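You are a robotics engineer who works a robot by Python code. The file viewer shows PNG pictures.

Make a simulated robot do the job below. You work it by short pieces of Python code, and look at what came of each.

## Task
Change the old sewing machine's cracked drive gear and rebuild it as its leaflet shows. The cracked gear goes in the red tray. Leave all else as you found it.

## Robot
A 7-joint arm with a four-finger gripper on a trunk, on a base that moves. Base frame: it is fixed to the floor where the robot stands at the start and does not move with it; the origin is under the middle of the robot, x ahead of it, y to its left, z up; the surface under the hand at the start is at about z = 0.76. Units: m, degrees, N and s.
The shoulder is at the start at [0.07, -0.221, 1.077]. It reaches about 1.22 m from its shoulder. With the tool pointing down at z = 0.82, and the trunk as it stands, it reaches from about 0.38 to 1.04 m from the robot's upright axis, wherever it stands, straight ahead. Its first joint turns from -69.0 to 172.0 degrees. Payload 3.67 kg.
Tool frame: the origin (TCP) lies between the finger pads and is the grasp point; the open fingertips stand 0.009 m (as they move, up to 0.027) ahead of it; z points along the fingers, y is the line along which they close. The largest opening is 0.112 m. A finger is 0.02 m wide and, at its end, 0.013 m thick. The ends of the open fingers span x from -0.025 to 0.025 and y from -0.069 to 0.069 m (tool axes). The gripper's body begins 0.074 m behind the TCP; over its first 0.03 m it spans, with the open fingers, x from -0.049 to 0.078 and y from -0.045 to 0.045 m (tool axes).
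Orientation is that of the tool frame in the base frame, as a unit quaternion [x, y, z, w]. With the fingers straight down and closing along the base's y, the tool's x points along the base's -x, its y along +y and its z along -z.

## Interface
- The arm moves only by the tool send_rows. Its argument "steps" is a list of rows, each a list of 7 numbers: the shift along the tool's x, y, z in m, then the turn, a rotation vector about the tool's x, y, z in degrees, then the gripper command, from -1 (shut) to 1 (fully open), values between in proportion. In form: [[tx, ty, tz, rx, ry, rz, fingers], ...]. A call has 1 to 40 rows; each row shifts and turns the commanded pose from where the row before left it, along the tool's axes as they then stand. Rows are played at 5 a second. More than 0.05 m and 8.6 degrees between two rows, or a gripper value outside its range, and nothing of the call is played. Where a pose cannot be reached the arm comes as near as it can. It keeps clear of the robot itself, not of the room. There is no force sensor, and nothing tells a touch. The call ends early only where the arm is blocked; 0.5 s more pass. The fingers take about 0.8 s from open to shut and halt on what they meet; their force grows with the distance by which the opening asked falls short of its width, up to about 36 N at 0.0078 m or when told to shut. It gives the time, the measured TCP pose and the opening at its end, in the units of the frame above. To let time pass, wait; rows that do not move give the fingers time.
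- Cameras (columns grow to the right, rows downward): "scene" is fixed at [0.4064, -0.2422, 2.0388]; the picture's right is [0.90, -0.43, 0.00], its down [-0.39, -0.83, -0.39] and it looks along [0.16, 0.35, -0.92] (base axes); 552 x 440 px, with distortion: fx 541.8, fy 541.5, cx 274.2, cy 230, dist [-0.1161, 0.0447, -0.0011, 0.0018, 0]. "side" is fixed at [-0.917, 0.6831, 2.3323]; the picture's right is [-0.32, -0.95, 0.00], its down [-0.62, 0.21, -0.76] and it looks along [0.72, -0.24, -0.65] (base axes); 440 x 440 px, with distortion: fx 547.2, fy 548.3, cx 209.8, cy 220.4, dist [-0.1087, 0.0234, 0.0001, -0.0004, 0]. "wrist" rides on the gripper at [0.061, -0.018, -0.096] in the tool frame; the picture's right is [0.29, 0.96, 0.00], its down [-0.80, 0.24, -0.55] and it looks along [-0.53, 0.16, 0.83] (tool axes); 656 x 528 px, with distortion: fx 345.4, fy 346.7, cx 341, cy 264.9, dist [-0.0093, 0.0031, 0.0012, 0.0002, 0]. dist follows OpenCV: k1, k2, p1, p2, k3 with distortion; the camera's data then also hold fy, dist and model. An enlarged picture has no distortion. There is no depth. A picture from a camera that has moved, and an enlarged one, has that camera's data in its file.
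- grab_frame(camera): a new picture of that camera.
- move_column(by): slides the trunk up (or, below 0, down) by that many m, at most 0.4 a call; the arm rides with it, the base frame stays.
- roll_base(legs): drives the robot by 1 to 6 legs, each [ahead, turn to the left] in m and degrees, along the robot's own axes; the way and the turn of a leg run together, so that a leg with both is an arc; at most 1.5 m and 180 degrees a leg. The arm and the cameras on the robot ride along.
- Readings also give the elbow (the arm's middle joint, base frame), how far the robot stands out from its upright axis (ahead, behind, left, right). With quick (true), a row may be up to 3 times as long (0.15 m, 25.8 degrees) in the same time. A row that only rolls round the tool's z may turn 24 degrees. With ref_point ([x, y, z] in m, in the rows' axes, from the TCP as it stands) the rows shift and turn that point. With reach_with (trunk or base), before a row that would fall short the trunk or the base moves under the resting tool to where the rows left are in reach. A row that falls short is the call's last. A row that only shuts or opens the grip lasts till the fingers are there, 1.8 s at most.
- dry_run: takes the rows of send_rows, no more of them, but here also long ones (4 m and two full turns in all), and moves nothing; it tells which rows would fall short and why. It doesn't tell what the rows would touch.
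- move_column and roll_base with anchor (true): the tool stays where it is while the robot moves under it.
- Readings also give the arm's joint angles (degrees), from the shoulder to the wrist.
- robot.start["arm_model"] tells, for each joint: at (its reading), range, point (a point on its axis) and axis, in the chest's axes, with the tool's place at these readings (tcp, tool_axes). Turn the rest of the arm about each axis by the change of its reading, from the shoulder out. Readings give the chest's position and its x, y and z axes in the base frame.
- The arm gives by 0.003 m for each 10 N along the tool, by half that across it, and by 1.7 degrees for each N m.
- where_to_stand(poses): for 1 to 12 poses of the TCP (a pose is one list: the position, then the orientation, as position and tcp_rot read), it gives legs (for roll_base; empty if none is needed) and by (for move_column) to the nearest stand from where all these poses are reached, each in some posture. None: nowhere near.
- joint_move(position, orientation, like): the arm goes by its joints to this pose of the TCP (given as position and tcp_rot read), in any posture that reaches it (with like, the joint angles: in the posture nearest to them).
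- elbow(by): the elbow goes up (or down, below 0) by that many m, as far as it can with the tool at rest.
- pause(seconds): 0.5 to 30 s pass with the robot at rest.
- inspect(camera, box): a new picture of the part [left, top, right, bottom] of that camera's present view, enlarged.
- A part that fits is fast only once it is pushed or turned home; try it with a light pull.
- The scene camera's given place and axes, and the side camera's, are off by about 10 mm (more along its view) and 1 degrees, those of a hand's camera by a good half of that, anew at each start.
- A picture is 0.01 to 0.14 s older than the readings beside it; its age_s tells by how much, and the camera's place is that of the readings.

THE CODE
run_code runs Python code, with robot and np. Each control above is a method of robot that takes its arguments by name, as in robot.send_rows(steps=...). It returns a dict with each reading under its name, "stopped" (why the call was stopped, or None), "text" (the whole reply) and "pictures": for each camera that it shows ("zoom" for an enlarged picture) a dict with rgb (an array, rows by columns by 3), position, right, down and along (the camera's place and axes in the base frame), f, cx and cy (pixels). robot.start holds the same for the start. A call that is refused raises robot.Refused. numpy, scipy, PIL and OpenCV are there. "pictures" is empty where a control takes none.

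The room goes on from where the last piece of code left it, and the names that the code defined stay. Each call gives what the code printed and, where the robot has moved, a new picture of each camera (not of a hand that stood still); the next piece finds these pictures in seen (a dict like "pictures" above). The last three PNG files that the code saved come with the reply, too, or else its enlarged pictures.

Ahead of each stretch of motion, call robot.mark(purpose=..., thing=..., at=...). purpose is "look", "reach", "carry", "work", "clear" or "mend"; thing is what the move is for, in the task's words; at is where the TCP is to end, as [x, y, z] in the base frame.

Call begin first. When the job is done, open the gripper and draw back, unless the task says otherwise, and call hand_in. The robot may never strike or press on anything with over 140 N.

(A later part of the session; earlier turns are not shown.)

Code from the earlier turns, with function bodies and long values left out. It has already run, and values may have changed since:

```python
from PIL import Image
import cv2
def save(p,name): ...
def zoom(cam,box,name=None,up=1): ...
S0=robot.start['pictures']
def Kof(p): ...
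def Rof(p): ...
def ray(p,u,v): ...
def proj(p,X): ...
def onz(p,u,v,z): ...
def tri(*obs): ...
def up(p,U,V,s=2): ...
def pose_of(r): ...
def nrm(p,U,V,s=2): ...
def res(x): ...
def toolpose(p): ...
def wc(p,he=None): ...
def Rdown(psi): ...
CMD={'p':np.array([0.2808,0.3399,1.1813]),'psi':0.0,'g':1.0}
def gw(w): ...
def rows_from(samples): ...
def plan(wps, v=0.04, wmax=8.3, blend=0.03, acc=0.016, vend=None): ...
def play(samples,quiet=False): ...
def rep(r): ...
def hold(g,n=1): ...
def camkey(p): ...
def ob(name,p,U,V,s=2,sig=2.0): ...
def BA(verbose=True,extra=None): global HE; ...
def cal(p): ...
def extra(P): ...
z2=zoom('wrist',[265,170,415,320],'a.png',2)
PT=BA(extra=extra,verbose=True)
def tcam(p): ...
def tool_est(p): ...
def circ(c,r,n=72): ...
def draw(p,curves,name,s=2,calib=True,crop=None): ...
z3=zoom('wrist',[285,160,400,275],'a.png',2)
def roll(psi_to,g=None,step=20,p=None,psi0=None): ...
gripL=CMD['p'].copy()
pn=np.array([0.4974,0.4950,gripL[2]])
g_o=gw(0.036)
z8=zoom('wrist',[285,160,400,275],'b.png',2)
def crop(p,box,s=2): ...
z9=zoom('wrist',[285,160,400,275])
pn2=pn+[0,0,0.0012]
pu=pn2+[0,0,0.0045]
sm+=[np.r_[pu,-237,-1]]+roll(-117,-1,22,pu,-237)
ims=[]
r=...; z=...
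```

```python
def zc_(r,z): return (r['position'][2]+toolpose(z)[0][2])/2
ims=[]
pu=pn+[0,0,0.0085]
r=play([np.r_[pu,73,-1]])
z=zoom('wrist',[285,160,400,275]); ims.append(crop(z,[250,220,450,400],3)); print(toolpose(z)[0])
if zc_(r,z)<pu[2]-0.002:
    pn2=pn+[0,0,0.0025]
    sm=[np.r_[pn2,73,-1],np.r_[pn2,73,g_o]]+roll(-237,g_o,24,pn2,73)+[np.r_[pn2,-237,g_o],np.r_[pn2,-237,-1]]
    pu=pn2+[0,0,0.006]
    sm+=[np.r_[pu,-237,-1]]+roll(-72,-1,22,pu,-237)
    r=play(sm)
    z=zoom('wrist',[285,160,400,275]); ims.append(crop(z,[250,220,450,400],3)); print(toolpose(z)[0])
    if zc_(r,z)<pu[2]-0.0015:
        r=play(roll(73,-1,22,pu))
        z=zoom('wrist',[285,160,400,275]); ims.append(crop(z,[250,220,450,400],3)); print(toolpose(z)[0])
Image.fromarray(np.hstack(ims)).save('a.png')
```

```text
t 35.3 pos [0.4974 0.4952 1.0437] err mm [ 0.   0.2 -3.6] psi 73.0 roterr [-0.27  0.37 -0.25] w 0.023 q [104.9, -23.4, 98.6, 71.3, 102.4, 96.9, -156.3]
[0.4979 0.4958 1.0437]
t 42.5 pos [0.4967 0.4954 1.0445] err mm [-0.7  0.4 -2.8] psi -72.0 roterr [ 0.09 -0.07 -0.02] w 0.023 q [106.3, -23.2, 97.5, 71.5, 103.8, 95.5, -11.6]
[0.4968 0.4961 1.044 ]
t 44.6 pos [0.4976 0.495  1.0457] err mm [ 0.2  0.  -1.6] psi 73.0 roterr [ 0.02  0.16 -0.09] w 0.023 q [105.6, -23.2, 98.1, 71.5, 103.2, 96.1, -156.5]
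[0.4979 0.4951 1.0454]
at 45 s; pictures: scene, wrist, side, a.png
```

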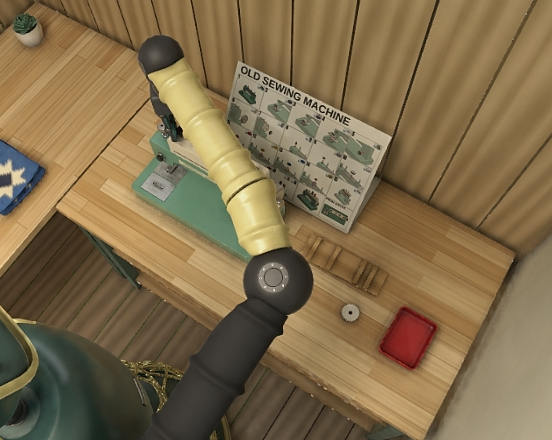

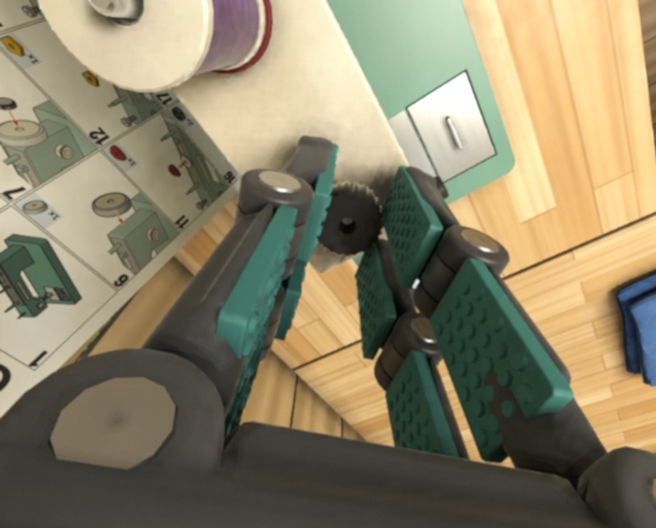

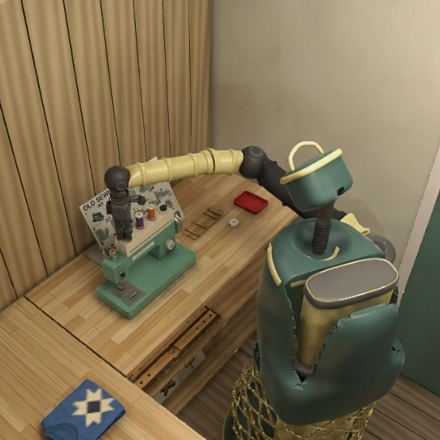

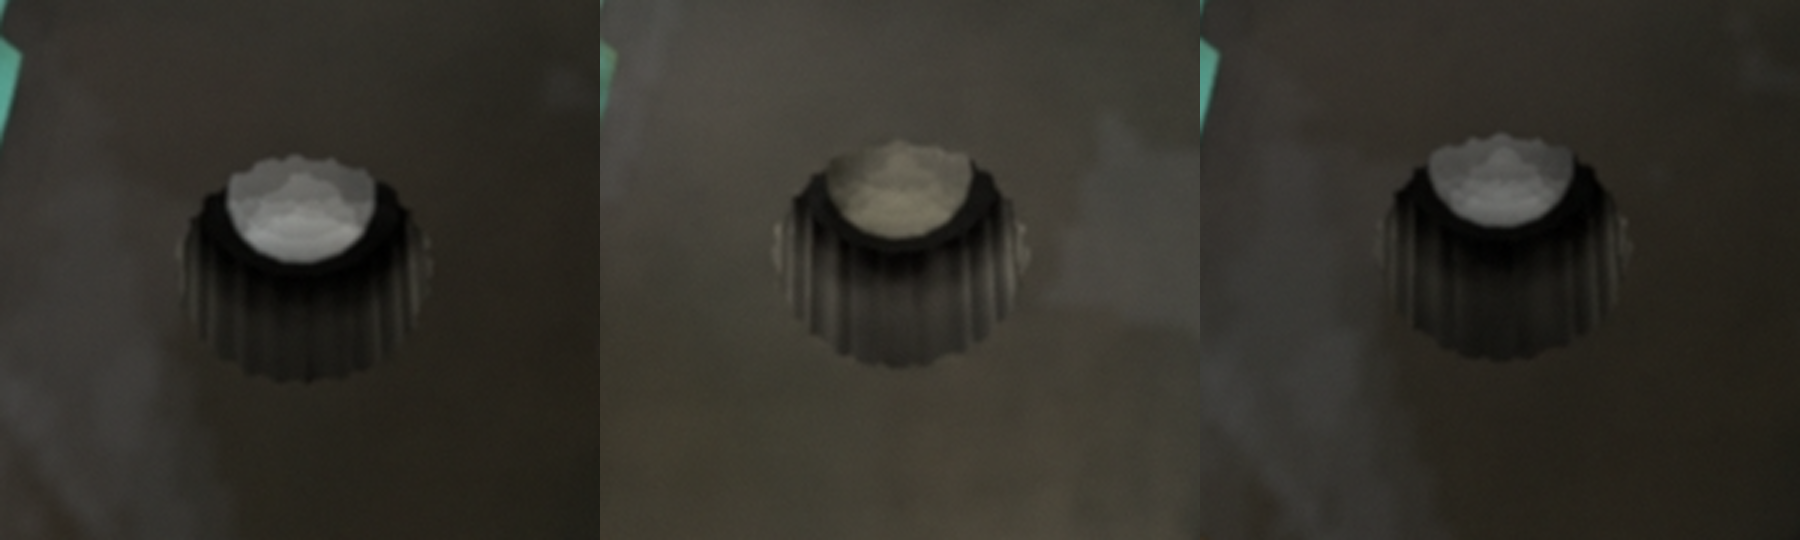

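```python
ang=1240.
def stroke_off(pn,ang,lo=-250,hi=80,g_o=gw(0.036),regrip=True):
    z0=pn+[0,0,ang/360*0.001]
    sm=[]
    if regrip:
        sm=[np.r_[z0,CMD['psi'],-1],np.r_[z0,CMD['psi'],g_o]]+roll(lo,g_o,24,z0)+[np.r_[z0,lo,g_o],np.r_[z0,lo,-1]]
    pu=z0+[0,0,0.0015]
    sm+=[np.r_[pu,lo,-1]]+roll(hi,-1,24,pu,lo)
    ang+=hi-lo
    pc=pn+[0,0,ang/360*0.001+0.005]
    sm+=[np.r_[pc,hi,-1]]
    r=play(sm,quiet=True)
    z=zoom('wrist',[285,160,400,275]); e=zc_(r,z)-pc[2]
    print('t',r['clock'],'ang',ang,'zerr',round(e*1000,1),r['position'],r['gripper_width'],r['joint angles'][-1],r['stopped'])
    return ang,e,z,r
ims=[]
for i in range(2):
    ang,e,z,r=stroke_off(pn,ang); ims.append(crop(z,[250,220,450,400],3))
    if e>-0.0018 or r['stopped']: break
Image.fromarray(np.hstack(ims)).save('a.png')
```

```text
t 53.6 ang 1570.0 zerr 2.3 [0.4975, 0.4947, 1.0506] 0.023 -163.4 None
at 54 s; pictures: scene, wrist, side, a.png
```

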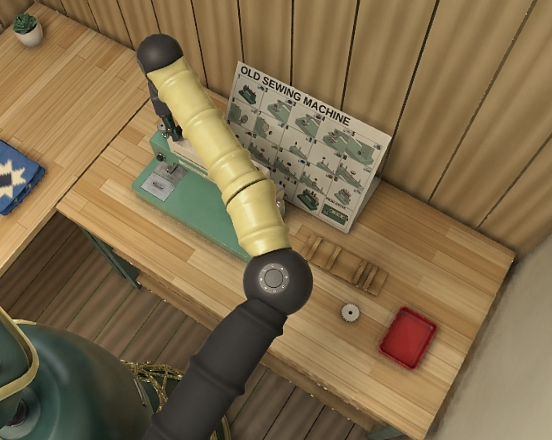

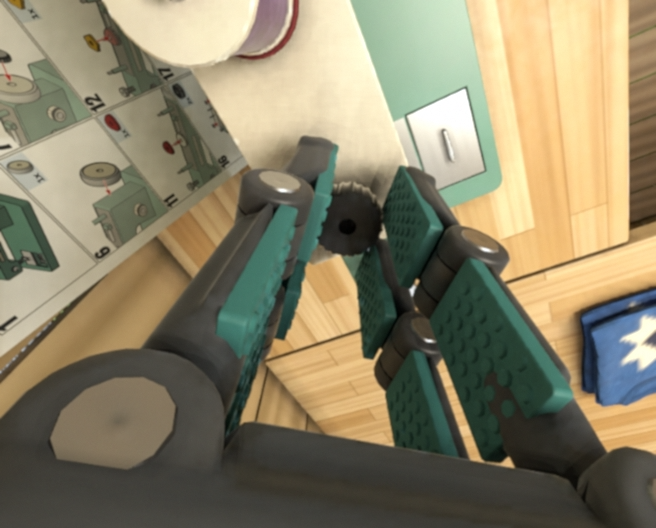

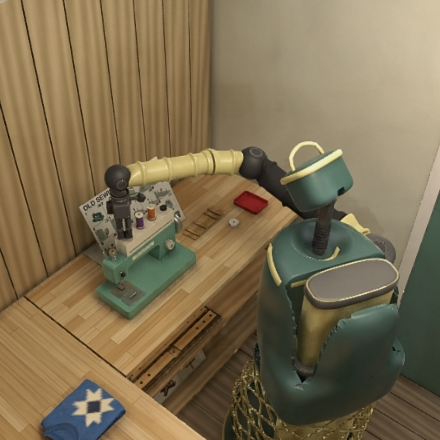

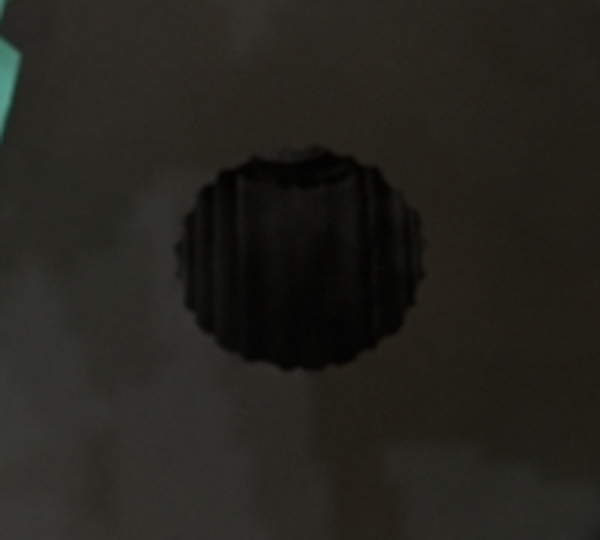

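```python
zhold=z; Wfree=seen['wrist']
tdir=(PT['nutR']-PT['nutL']); tdir[2]=0; tdir/=np.linalg.norm(tdir); ndir=np.array([-tdir[1],tdir[0],0])
PSI0=np.degrees(np.arctan2(ndir[1],ndir[0])); print(tdir,ndir,PSI0)
def M(n,t,z): return n*ndir+t*tdir+np.array([0,0,z])
def Mi(X): return np.array([X@ndir,X@tdir,X[2]])
def ortho(p,n0,n1,t0,t1,z,res=0.001,calib=True):
    c=cal(p) if calib else p
    ns=np.arange(n1,n0,-res);ts=np.arange(t0,t1,res); N,T=np.meshgrid(ns,ts,indexing='ij')
    X=N[...,None]*ndir+T[...,None]*tdir+np.array([0,0,z])
    cc=(X-c['position'])@Rof(c).T; x=cc[...,0]/cc[...,2];y=cc[...,1]/cc[...,2]
    k=np.array(c.get('dist',[0]*5),float); r2=x*x+y*y; rad=1+k[0]*r2+k[1]*r2*r2
    xd=x*rad+2*k[2]*x*y+k[3]*(r2+2*x*x); yd=y*rad+k[2]*(r2+2*y*y)+2*k[3]*x*y
    u=(xd*c['f']+c['cx']).astype(np.float32); v=(yd*c.get('fy',c['f'])+c['cy']).astype(np.float32)
    return cv2.remap(np.asarray(p['rgb']).astype(np.uint8),u,v,cv2.INTER_LINEAR)
def hp(im,s=8):
    g=cv2.cvtColor(im,cv2.COLOR_RGB2GRAY).astype(np.float32); return cv2.GaussianBlur(g,(0,0),1.2)-cv2.GaussianBlur(g,(0,0),s)
zt1=zoom('scene',[60,150,260,310]); zt2=zoom('side',[90,240,250,400])
for z_ in np.arange(0.750,0.772,0.002):
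    A=[hp(ortho(p,0.43,0.53,-0.25,0.1,z_)) for p in (S0['wrist'],zt1,zt2)]
    print(round(z_,3),[round(float(np.corrcoef(A[i].ravel(),A[j].ravel())[0,1]),3) for i,j in((0,1),(0,2),(1,2))])
im=np.vstack([ortho(p,0.36,0.80,-0.35,0.62,0.761) for p in (seen['scene'],S0['wrist'])])
for nn in (0.4,0.5,0.6,0.7):
    for off in (0,440): cv2.line(im,(0,off+int((0.8-nn)*1000)),(970,off+int((0.8-nn)*1000)),(0,0,255),1)
for tt in np.arange(-0.3,0.61,0.1): cv2.line(im,(int((tt+.35)*1000),0),(int((tt+.35)*1000),880),(0,0,255),1)
Image.fromarray(im).save('a.png')
```

```text
[ 0.5301 -0.8479  0.    ] [0.8479 0.5301 0.    ] 32.01556964911664
0.75 [0.727, 0.119, -0.099]
0.752 [0.768, 0.291, 0.007]
0.754 [0.809, 0.485, 0.172]
0.756 [0.846, 0.672, 0.381]
0.758 [0.877, 0.818, 0.602]
0.76 [0.902, 0.909, 0.801]
0.762 [0.921, 0.947, 0.947]
0.764 [0.932, 0.898, 0.944]
0.766 [0.934, 0.8, 0.817]
0.768 [0.929, 0.672, 0.629]
0.77 [0.919, 0.516, 0.417]
0.772 [0.906, 0.357, 0.219]
at 54 s; pictures: a.png
```

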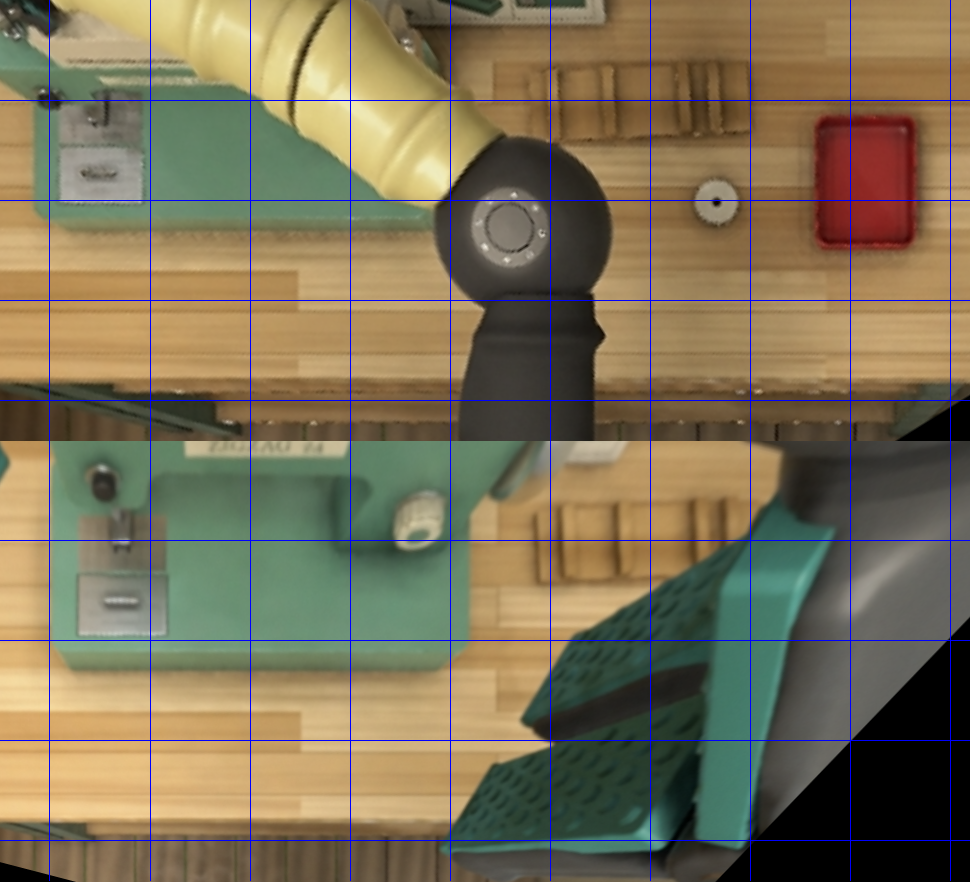

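```python
ZT=0.7625; BZ=0.002   # table height, arm's z offset from its command
def axis_z(p,u,v):
    o,d=ray(tcam(p),u,v); s_=-(o[:2]@d[:2])/(d[:2]@d[:2]); return o+s_*d
print('nut top in tool',axis_z(zhold,250+300/3,220+258/3), axis_z(z3,702/2,622/2))
ntop=axis_z(zhold,250+300/3,220+258/3)[2]
spot={'nutL':M(0.505,-0.15,0)}
zs_=ZT+0.011+ntop-BZ
tg=spot['nutL']+[0,0,zs_]
print(tg)
c0=CMD['p']
sm=plan([(c0[0],c0[1],1.082,80,-1),(*M(0.54,-0.155,1.06),15,-1),(*M(0.505,-0.15,0.87),-70,-1),(*tg,-85,-1)],blend=[0.015,0.08,0.04],vend=0.007)
print(len(sm),robot.dry_run(steps=rows_from(sm))['text'])
robot.mark(purpose='carry',thing='left black cover nut',at=[float(a) for a in tg])
r=play(sm)
za=zoom('wrist',[285,160,400,275],'a.png',2); print(toolpose(za)[0])
zb=zoom('side',[130,290,203,363],'b.png',2)
```

```text
nut top in tool [-0.     -0.0001  0.0196] [-0.     -0.      0.0188]
[0.3487 0.3949 0.7911]
25 every row is in reach
t 59.0 pos [0.3488 0.3955 0.7934] err mm [0.1 0.6 2.3] psi -85.0 roterr [ 0.15  0.17 -0.22] w 0.023 q [112.4, -21.8, 71.1, 103.1, 106.5, 59.7, 22.2]
[0.349  0.3944 0.7926]
at 59 s; pictures: scene, wrist, side, a.png, b.png
```

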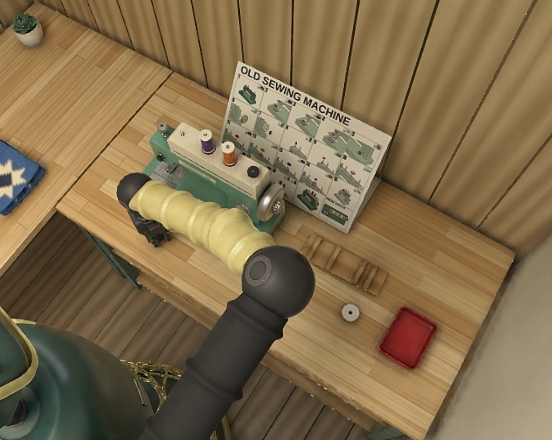

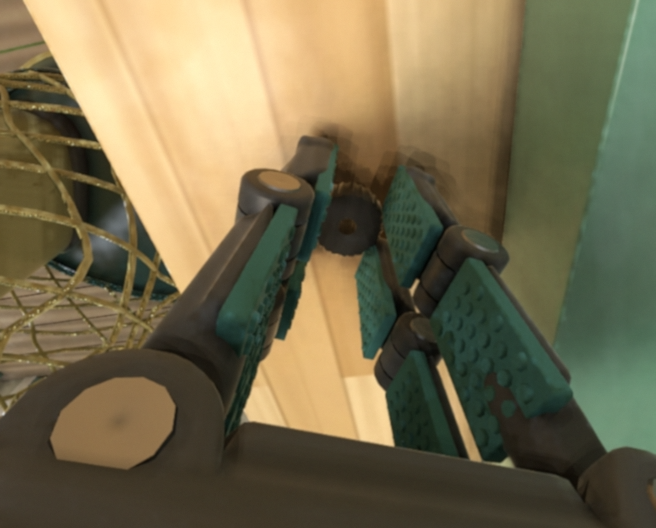

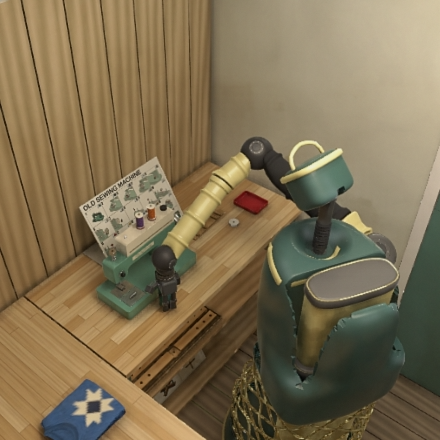

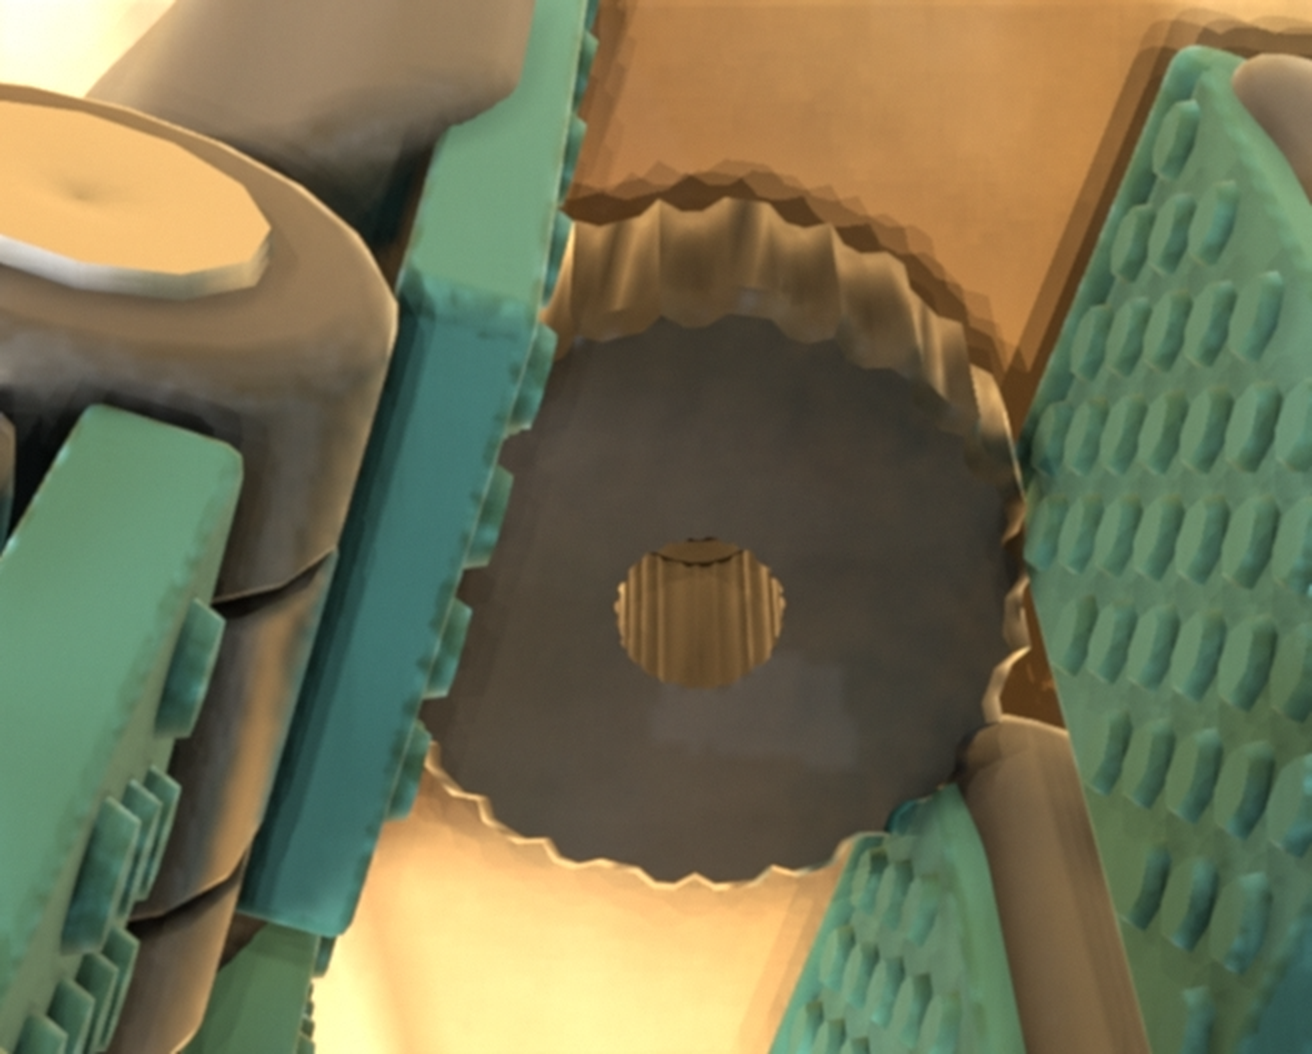

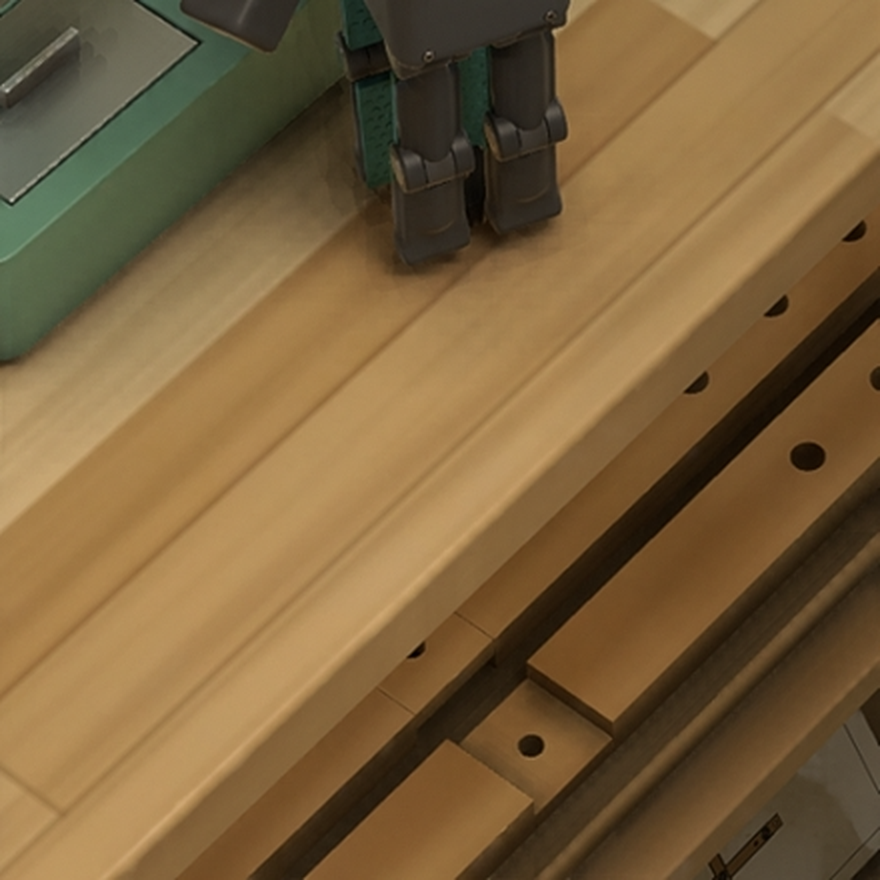

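```python
Wa=seen['wrist']
def plane_fit(p,ref,box,zr,res=0.0005,maskfn=None):
    # best shift & height of picture p against the reference ortho at table height
    B=hp(ortho(ref,*box,ZT,res),10); out=[]
    for z_ in zr:
        o=ortho(p,*box,z_,res); hsv=cv2.cvtColor(o,cv2.COLOR_RGB2HSV)
        m=((hsv[...,0]>8)&(hsv[...,0]<25)&(hsv[...,2]>150)&(hsv[...,1]>50)).astype(np.uint8); m=cv2.erode(m,np.ones((25,25)))>0
        A=hp(cv2.GaussianBlur(o,(0,0),2),10); best=(-1,)
        for dn in range(-6,7):
            for dt in range(-8,9,2):
                Bs=np.roll(B,(dn,dt),(0,1)); c=np.corrcoef(A[m],Bs[m])[0,1]
                if c>best[0]: best=(round(c,4),dn,dt)
        out.append((round(z_,4),best))
    return out
for o in plane_fit(Wa,S0['wrist'],(0.425,0.562,-0.24,-0.02),np.arange(0.756,0.770,0.001)): print(o)
Image.fromarray(np.vstack([ortho(p,0.40,0.58,-0.26,0.02,ZT,0.0004) for p in (Wa,S0['wrist'])])).save('a.png')
```

```text
(np.float64(0.756), (np.float64(0.6604), 6, 6))
(np.float64(0.757), (np.float64(0.7131), 6, 4))
(np.float64(0.758), (np.float64(0.7466), 6, 2))
(np.float64(0.759), (np.float64(0.7569), 6, 0))
(np.float64(0.76), (np.float64(0.7379), 5, -2))
(np.float64(0.761), (np.float64(0.7184), 5, -4))
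(np.float64(0.762), (np.float64(0.6844), 4, -6))
(np.float64(0.763), (np.float64(0.6398), 4, -8))
(np.float64(0.764), (np.float64(0.5996), 3, -8))
(np.float64(0.765), (np.float64(0.5266), 3, -8))
(np.float64(0.766), (np.float64(0.4516), 2, -8))
(np.float64(0.767), (np.float64(0.3913), 2, 0))
(np.float64(0.768), (np.float64(0.3461), 2, 2))
(np.float64(0.769), (np.float64(0.3184), 3, 4))
(np.float64(0.77), (np.float64(0.3012), 3, 2))
at 59 s; pictures: a.png
```

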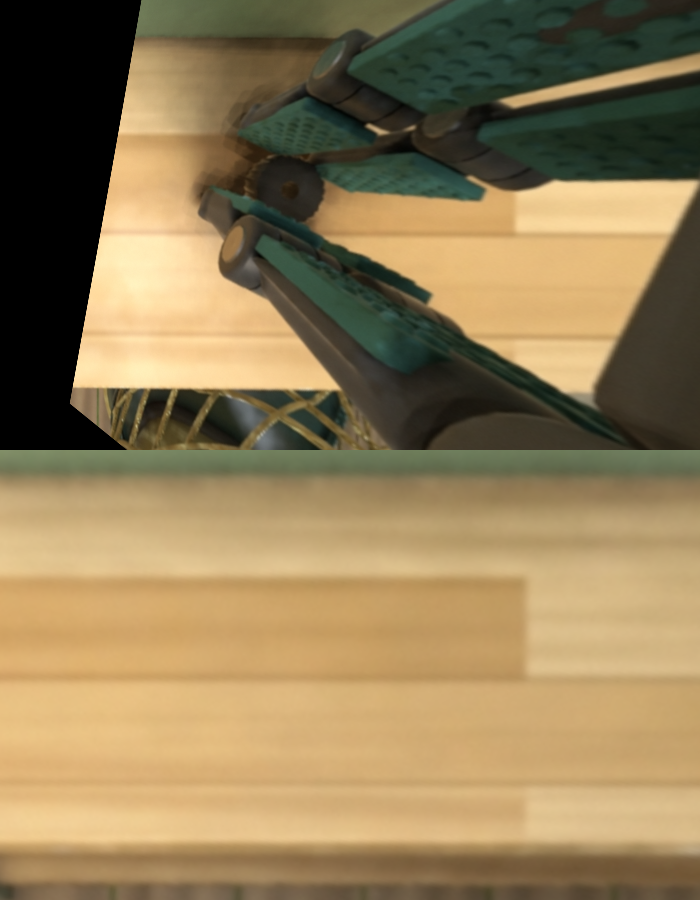

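```python
tg2=tg-[0,0,0.0045]
r=play([np.r_[tg-[0,0,0.003],-85,-1],np.r_[tg2,-85,-1]])
za2=zoom('wrist',[285,160,400,275],'a.png',2); print(toolpose(za2)[0], axis_z(za2,350,307))
Wb=robot.grab_frame(camera='wrist')['pictures']['wrist']
Wb2=dict(Wa); Wb2['rgb']=Wb['rgb']
for o in plane_fit(Wb2,S0['wrist'],(0.425,0.562,-0.24,-0.02),np.arange(0.759,0.766,0.001)): print(o)
Image.fromarray(np.vstack([ortho(p,0.40,0.58,-0.26,0.02,ZT,0.0004) for p in (Wa,Wb2)])).save('b.png')
```

```text
t 59.6 pos [0.3492 0.3961 0.7932] err mm [0.5 1.2 6.6] psi -85.0 roterr [ 0.33 -0.15 -0.22] w 0.023 q [109.4, -21.0, 72.6, 103.2, 103.5, 62.8, 23.3]
[0.3489 0.3948 0.7941] [-0.     -0.0001  0.0195]
(np.float64(0.759), (np.float64(0.756), 6, 2))
(np.float64(0.76), (np.float64(0.7523), 5, 0))
(np.float64(0.761), (np.float64(0.7284), 4, -2))
(np.float64(0.762), (np.float64(0.7049), 4, -4))
(np.float64(0.763), (np.float64(0.6527), 3, -6))
(np.float64(0.764), (np.float64(0.629), 3, -8))
(np.float64(0.765), (np.float64(0.5606), 2, -8))
(np.float64(0.766), (np.float64(0.4902), 2, -8))
at 60 s; pictures: scene, wrist, side, a.png, b.png
```

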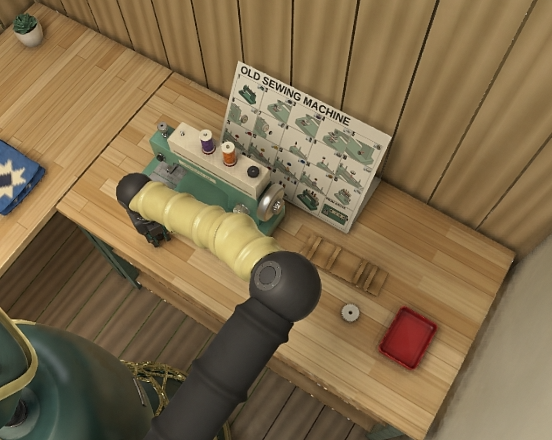

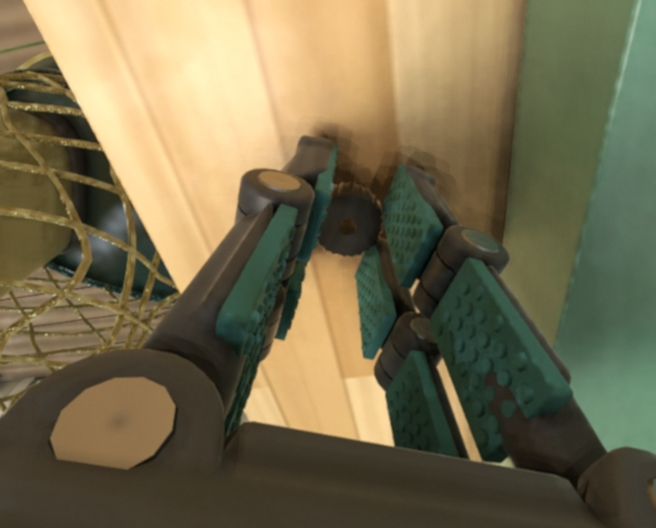

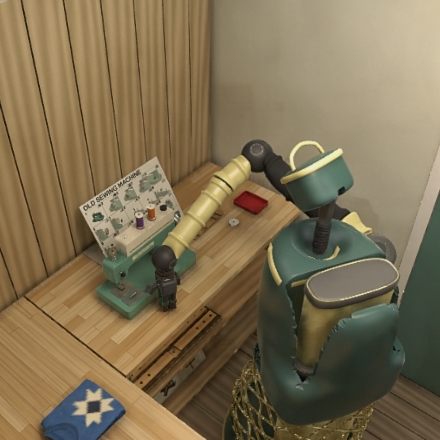

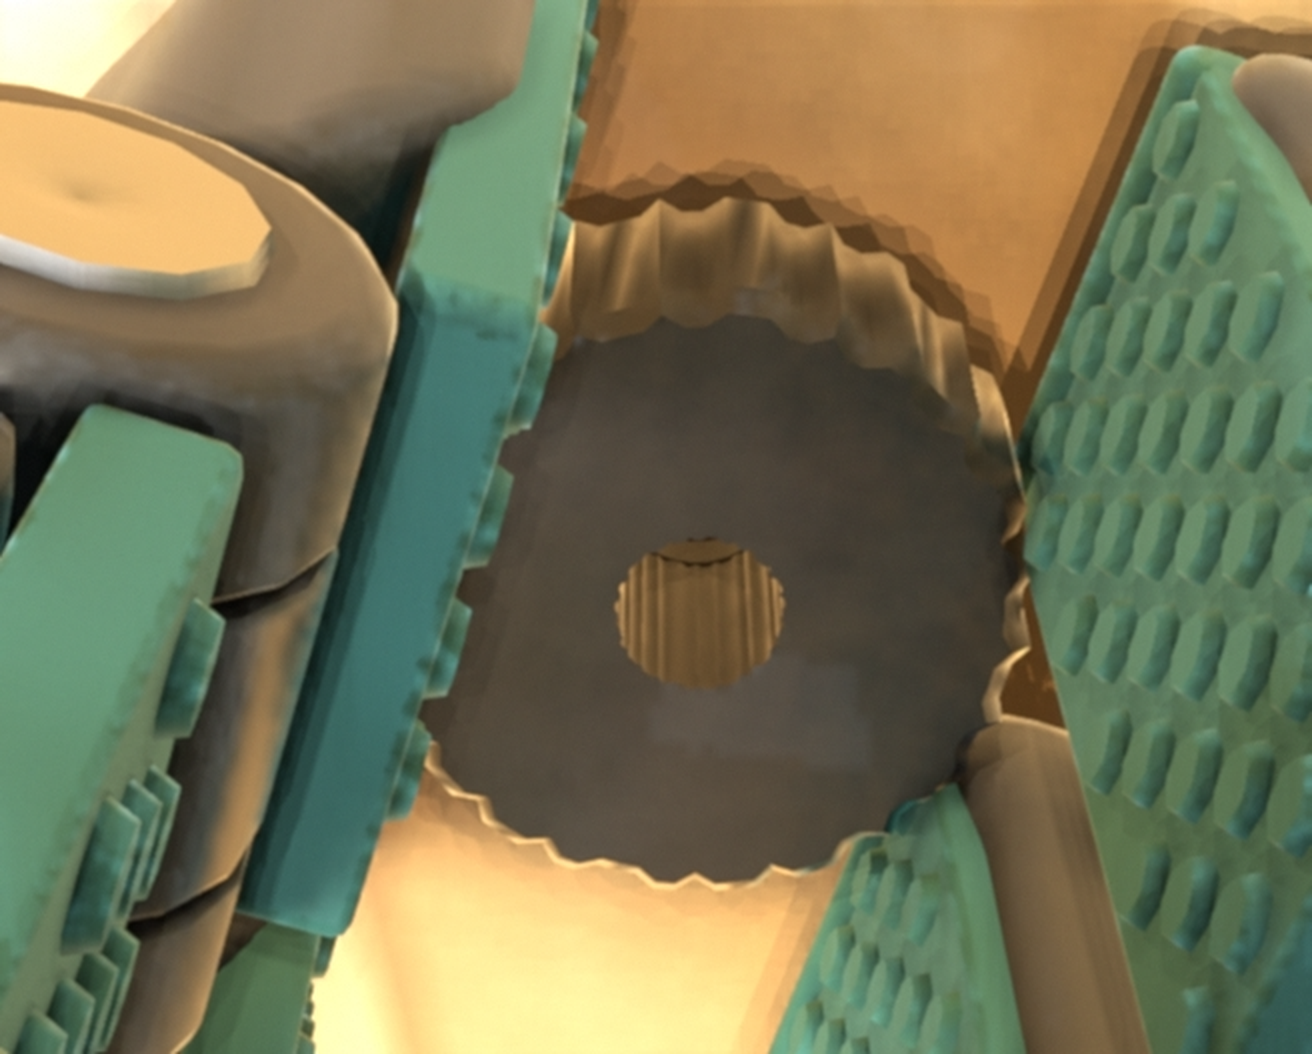

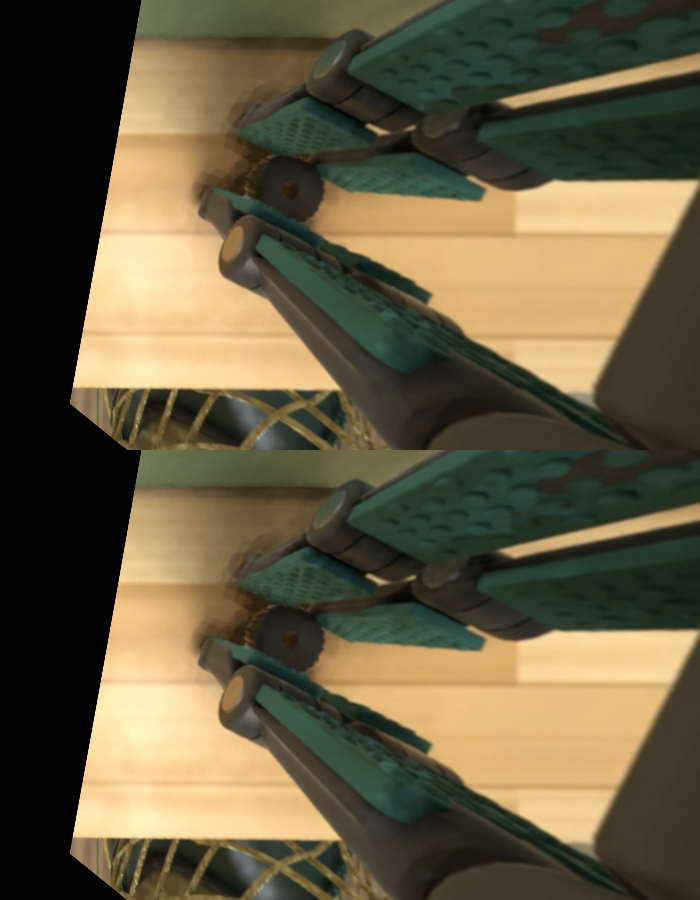

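```python
pR=np.array([0.6022,0.3274,1.0388])
robot.mark(purpose='clear',thing='left black cover nut',at=[float(a) for a in tg+[0,0,0.03]])
r=play([np.r_[tg,-85,-1],np.r_[tg,-85,gw(0.04)]],quiet=True)
PLACE={'nutL':(tg.copy(),-85)}
wps=[(*(tg+[0,0,0.05]),-88,gw(0.042)),(*M(0.54,-0.02,1.09),-190,gw(0.042)),(pR[0],pR[1],1.10,-258,gw(0.042)),(pR[0],pR[1],1.062,-260,gw(0.042))]
sm=plan(wps,blend=[0.03,0.08,0.025])
print(len(sm),robot.dry_run(steps=rows_from(sm))['text'])
for q in sm: print(Mi(q[:3]),round(q[3]))
```

```text
25 every row is in reach
[ 0.505 -0.15   0.802] -86
[ 0.5051 -0.1495  0.8285] -88
[ 0.5074 -0.1412  0.858 ] -95
[ 0.5102 -0.1309  0.8778] -103
[ 0.5129 -0.1206  0.8975] -111
[ 0.5157 -0.1103  0.9172] -119
[ 0.5185 -0.1     0.9369] -127
[ 0.5212 -0.0897  0.9566] -135
[ 0.524  -0.0794  0.9763] -143
[ 0.5268 -0.0691  0.996 ] -151
[ 0.5296 -0.0588  1.0157] -160
[ 0.5323 -0.0485  1.0354] -168
[ 0.5352 -0.0383  1.0549] -176
[ 0.5408 -0.0285  1.071 ] -184
[ 0.5498 -0.0195  1.0827] -192
[ 0.5623 -0.0113  1.0899] -200
[ 0.5782 -0.0037  1.0926] -208
[0.5953 0.0036 1.0938] -216
[0.6124 0.011  1.095 ] -224
[0.6295 0.0183 1.0962] -232
[0.6467 0.0256 1.0974] -240
[0.6638 0.0329 1.0986] -248
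[0.6807 0.0401 1.0974] -256
[0.6842 0.0417 1.0729] -259
[0.6842 0.0417 1.062 ] -260
at 60 s; pictures: scene, wrist, side
```

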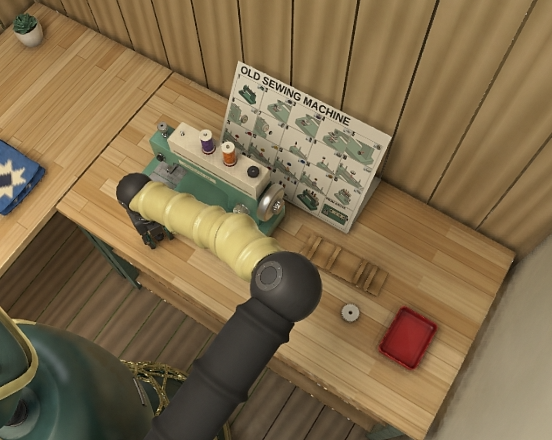

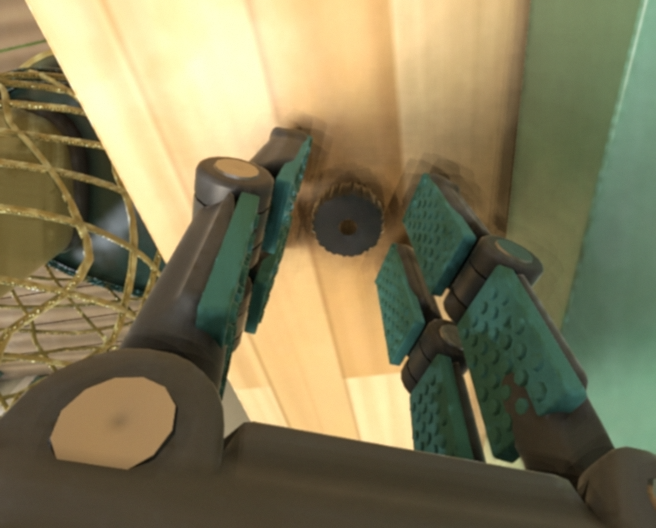

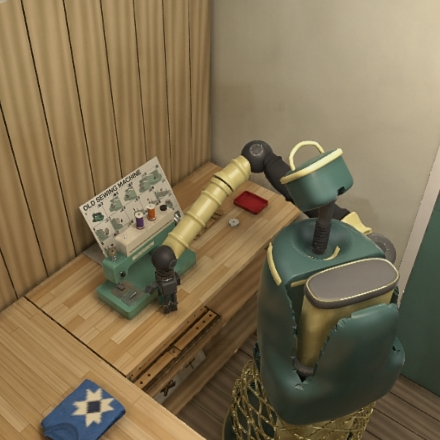

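```python
zk=zoom('wrist',[180,110,330,230],'a.png',2); zk2=zoom('wrist',[400,160,560,320],'b.png',2)
def onx(p,U,V,x,s=2):
    o,d=ray(tcam(p),(U+.5)/s-.5,(V+.5)/s-.5); return o+d*(x-o[0])/d[0]
print(Mi(PT['pinO']),Mi(PT['pinP']),Mi(PT['nutR']),Mi(PT['nutL']))
robot.mark(purpose='reach',thing='right black cover nut',at=[float(a) for a in pR])
r=play(sm)
zR=zoom('wrist',[270,120,420,270],'c.png',2); print(toolpose(zR)[0])
```

```text
[ 0.6845 -0.0219  1.0722] [ 0.6845 -0.0819  1.0722] [0.6844 0.041  1.0224] [ 0.6844 -0.1566  1.0223]
t 65.7 pos [0.6021 0.3268 1.0636] err mm [-0.1 -0.6  1.6] psi -260.0 roterr [ 0.15  0.18 -0.34] w 0.0416 q [136.4, -9.9, 61.8, 84.2, 144.1, 68.7, 151.2]
[0.6014 0.3269 1.0642]
at 66 s; pictures: scene, wrist, side, a.png, b.png, c.png
```

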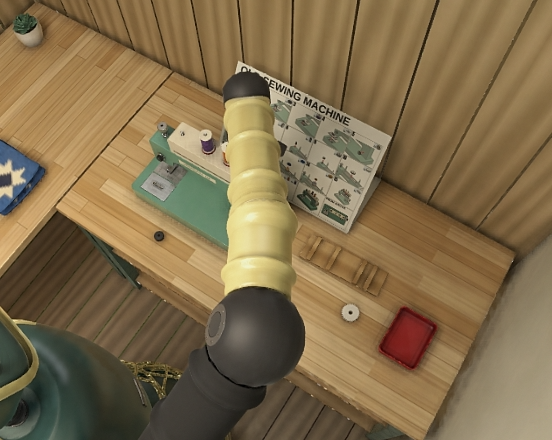

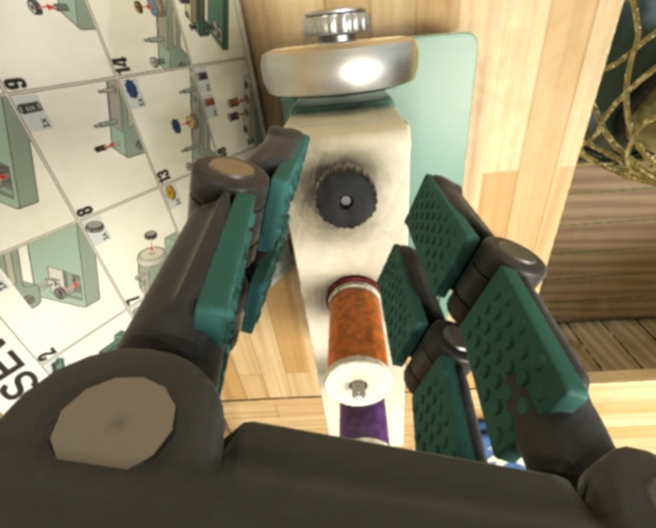

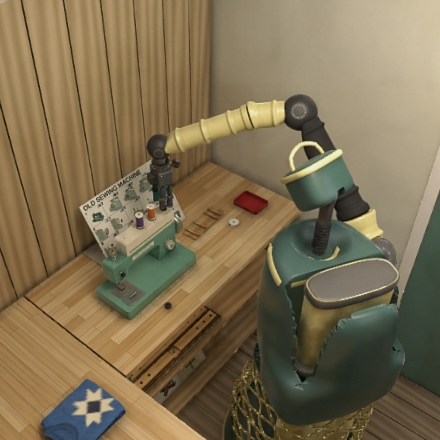

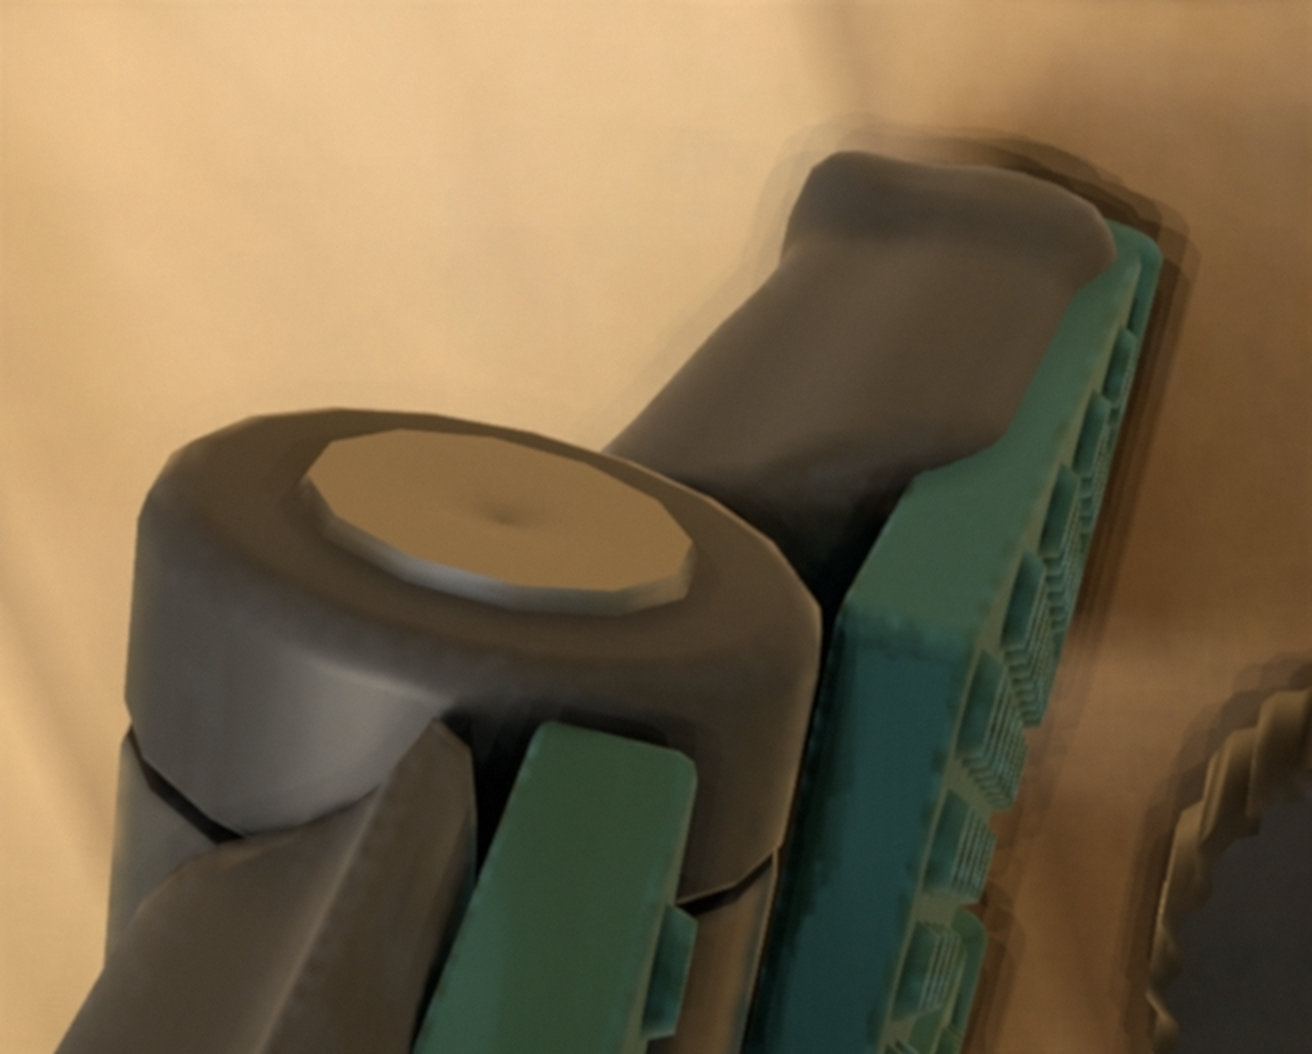

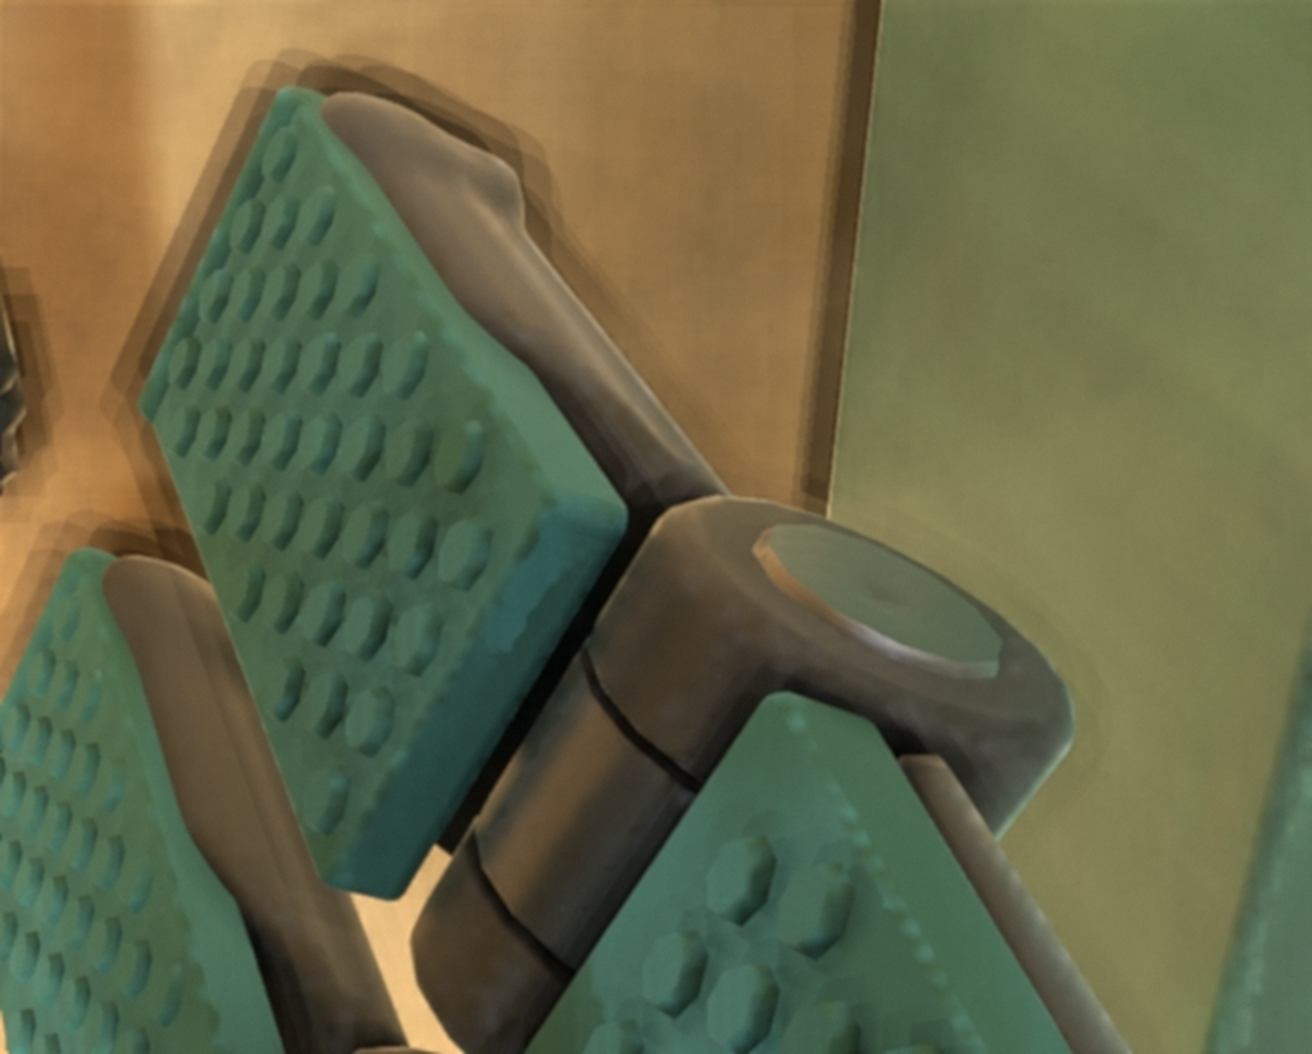

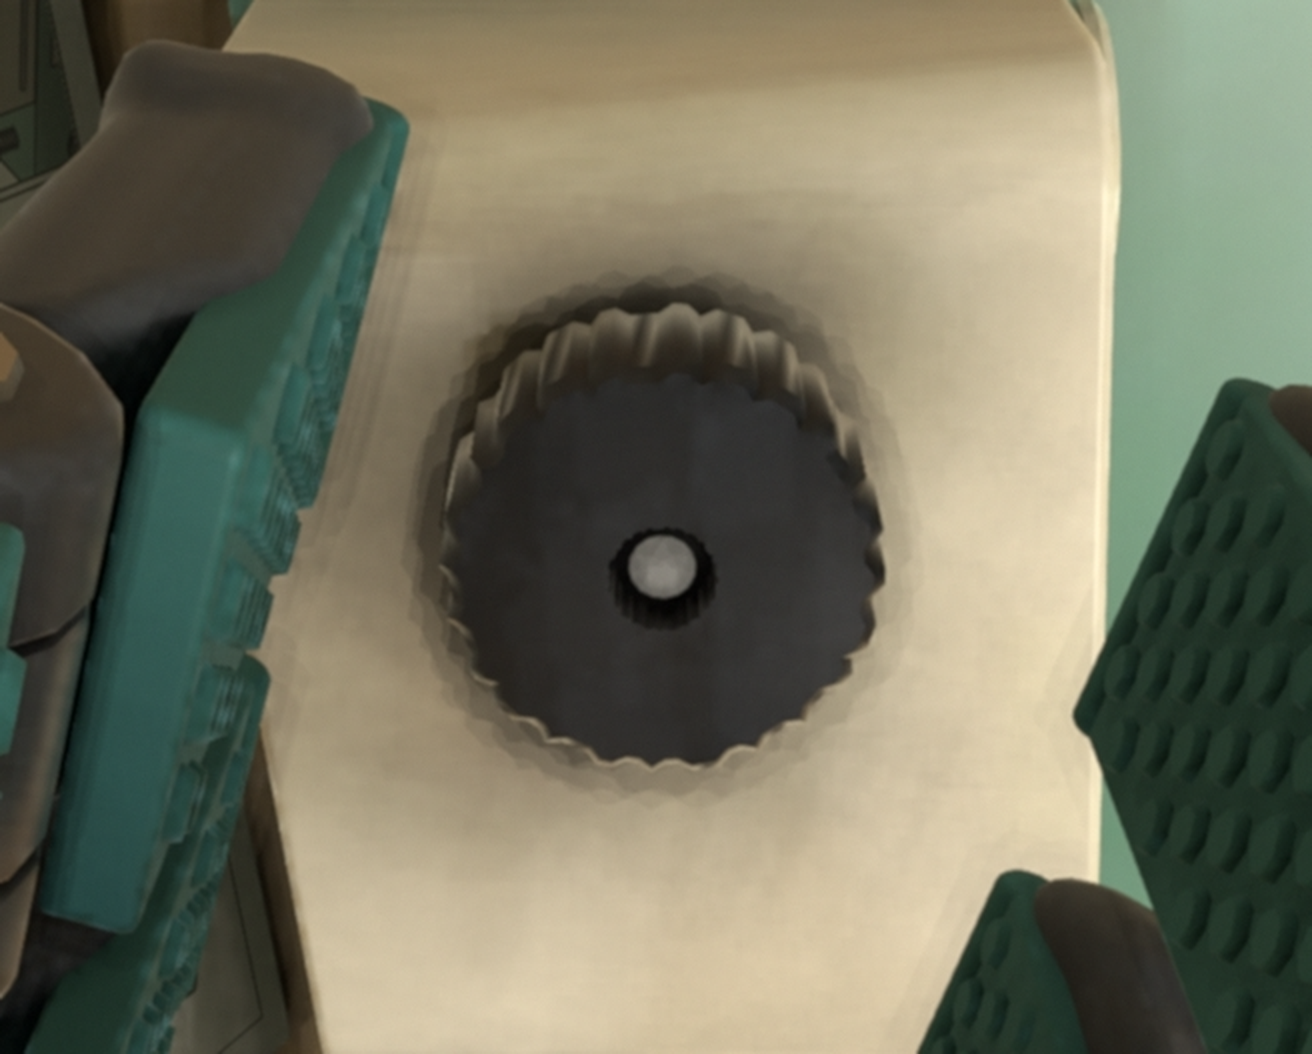

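```python
print('knuckle',onx(zk,145,500,0.024),onx(zk,505,515,0.026),onx(zk2,1074,715,0.024),onx(zk2,885,597,0.026),'tip outer',onx(zk,812,170,0.024))
def ontz(p,U,V,z,s=2):
    o,d=ray(tcam(p),(U+.5)/s-.5,(V+.5)/s-.5); return o+d*(z-o[2])/d[2]
print('nutR in tool',ontz(zR,663,579,0.0417),' nutL was',ontz(z2,696,208,0.0417))
print('dia',np.linalg.norm(ontz(zR,441,570,0.0417)-ontz(zR,885,580,0.0417)),np.linalg.norm(ontz(z2,472,180,0.0417)-ontz(z2,920,195,0.0417)))
zR2=zoom('wrist',[300,260,420,420],'a.png',2)
zR3=zoom('side',[125,165,198,238],'b.png',2)
```

```text
knuckle [ 0.024  -0.0415 -0.0207] [ 0.026  -0.0333 -0.0202] [ 0.024   0.0426 -0.0214] [ 0.026   0.0337 -0.0205] tip outer [ 0.024  -0.033   0.0246]
nutR in tool [-0.0003 -0.0004  0.0417]  nutL was [ 0.0008 -0.0009  0.0417]
dia 0.02621298961537925 0.026186202429524744
at 66 s; pictures: a.png, b.png
```

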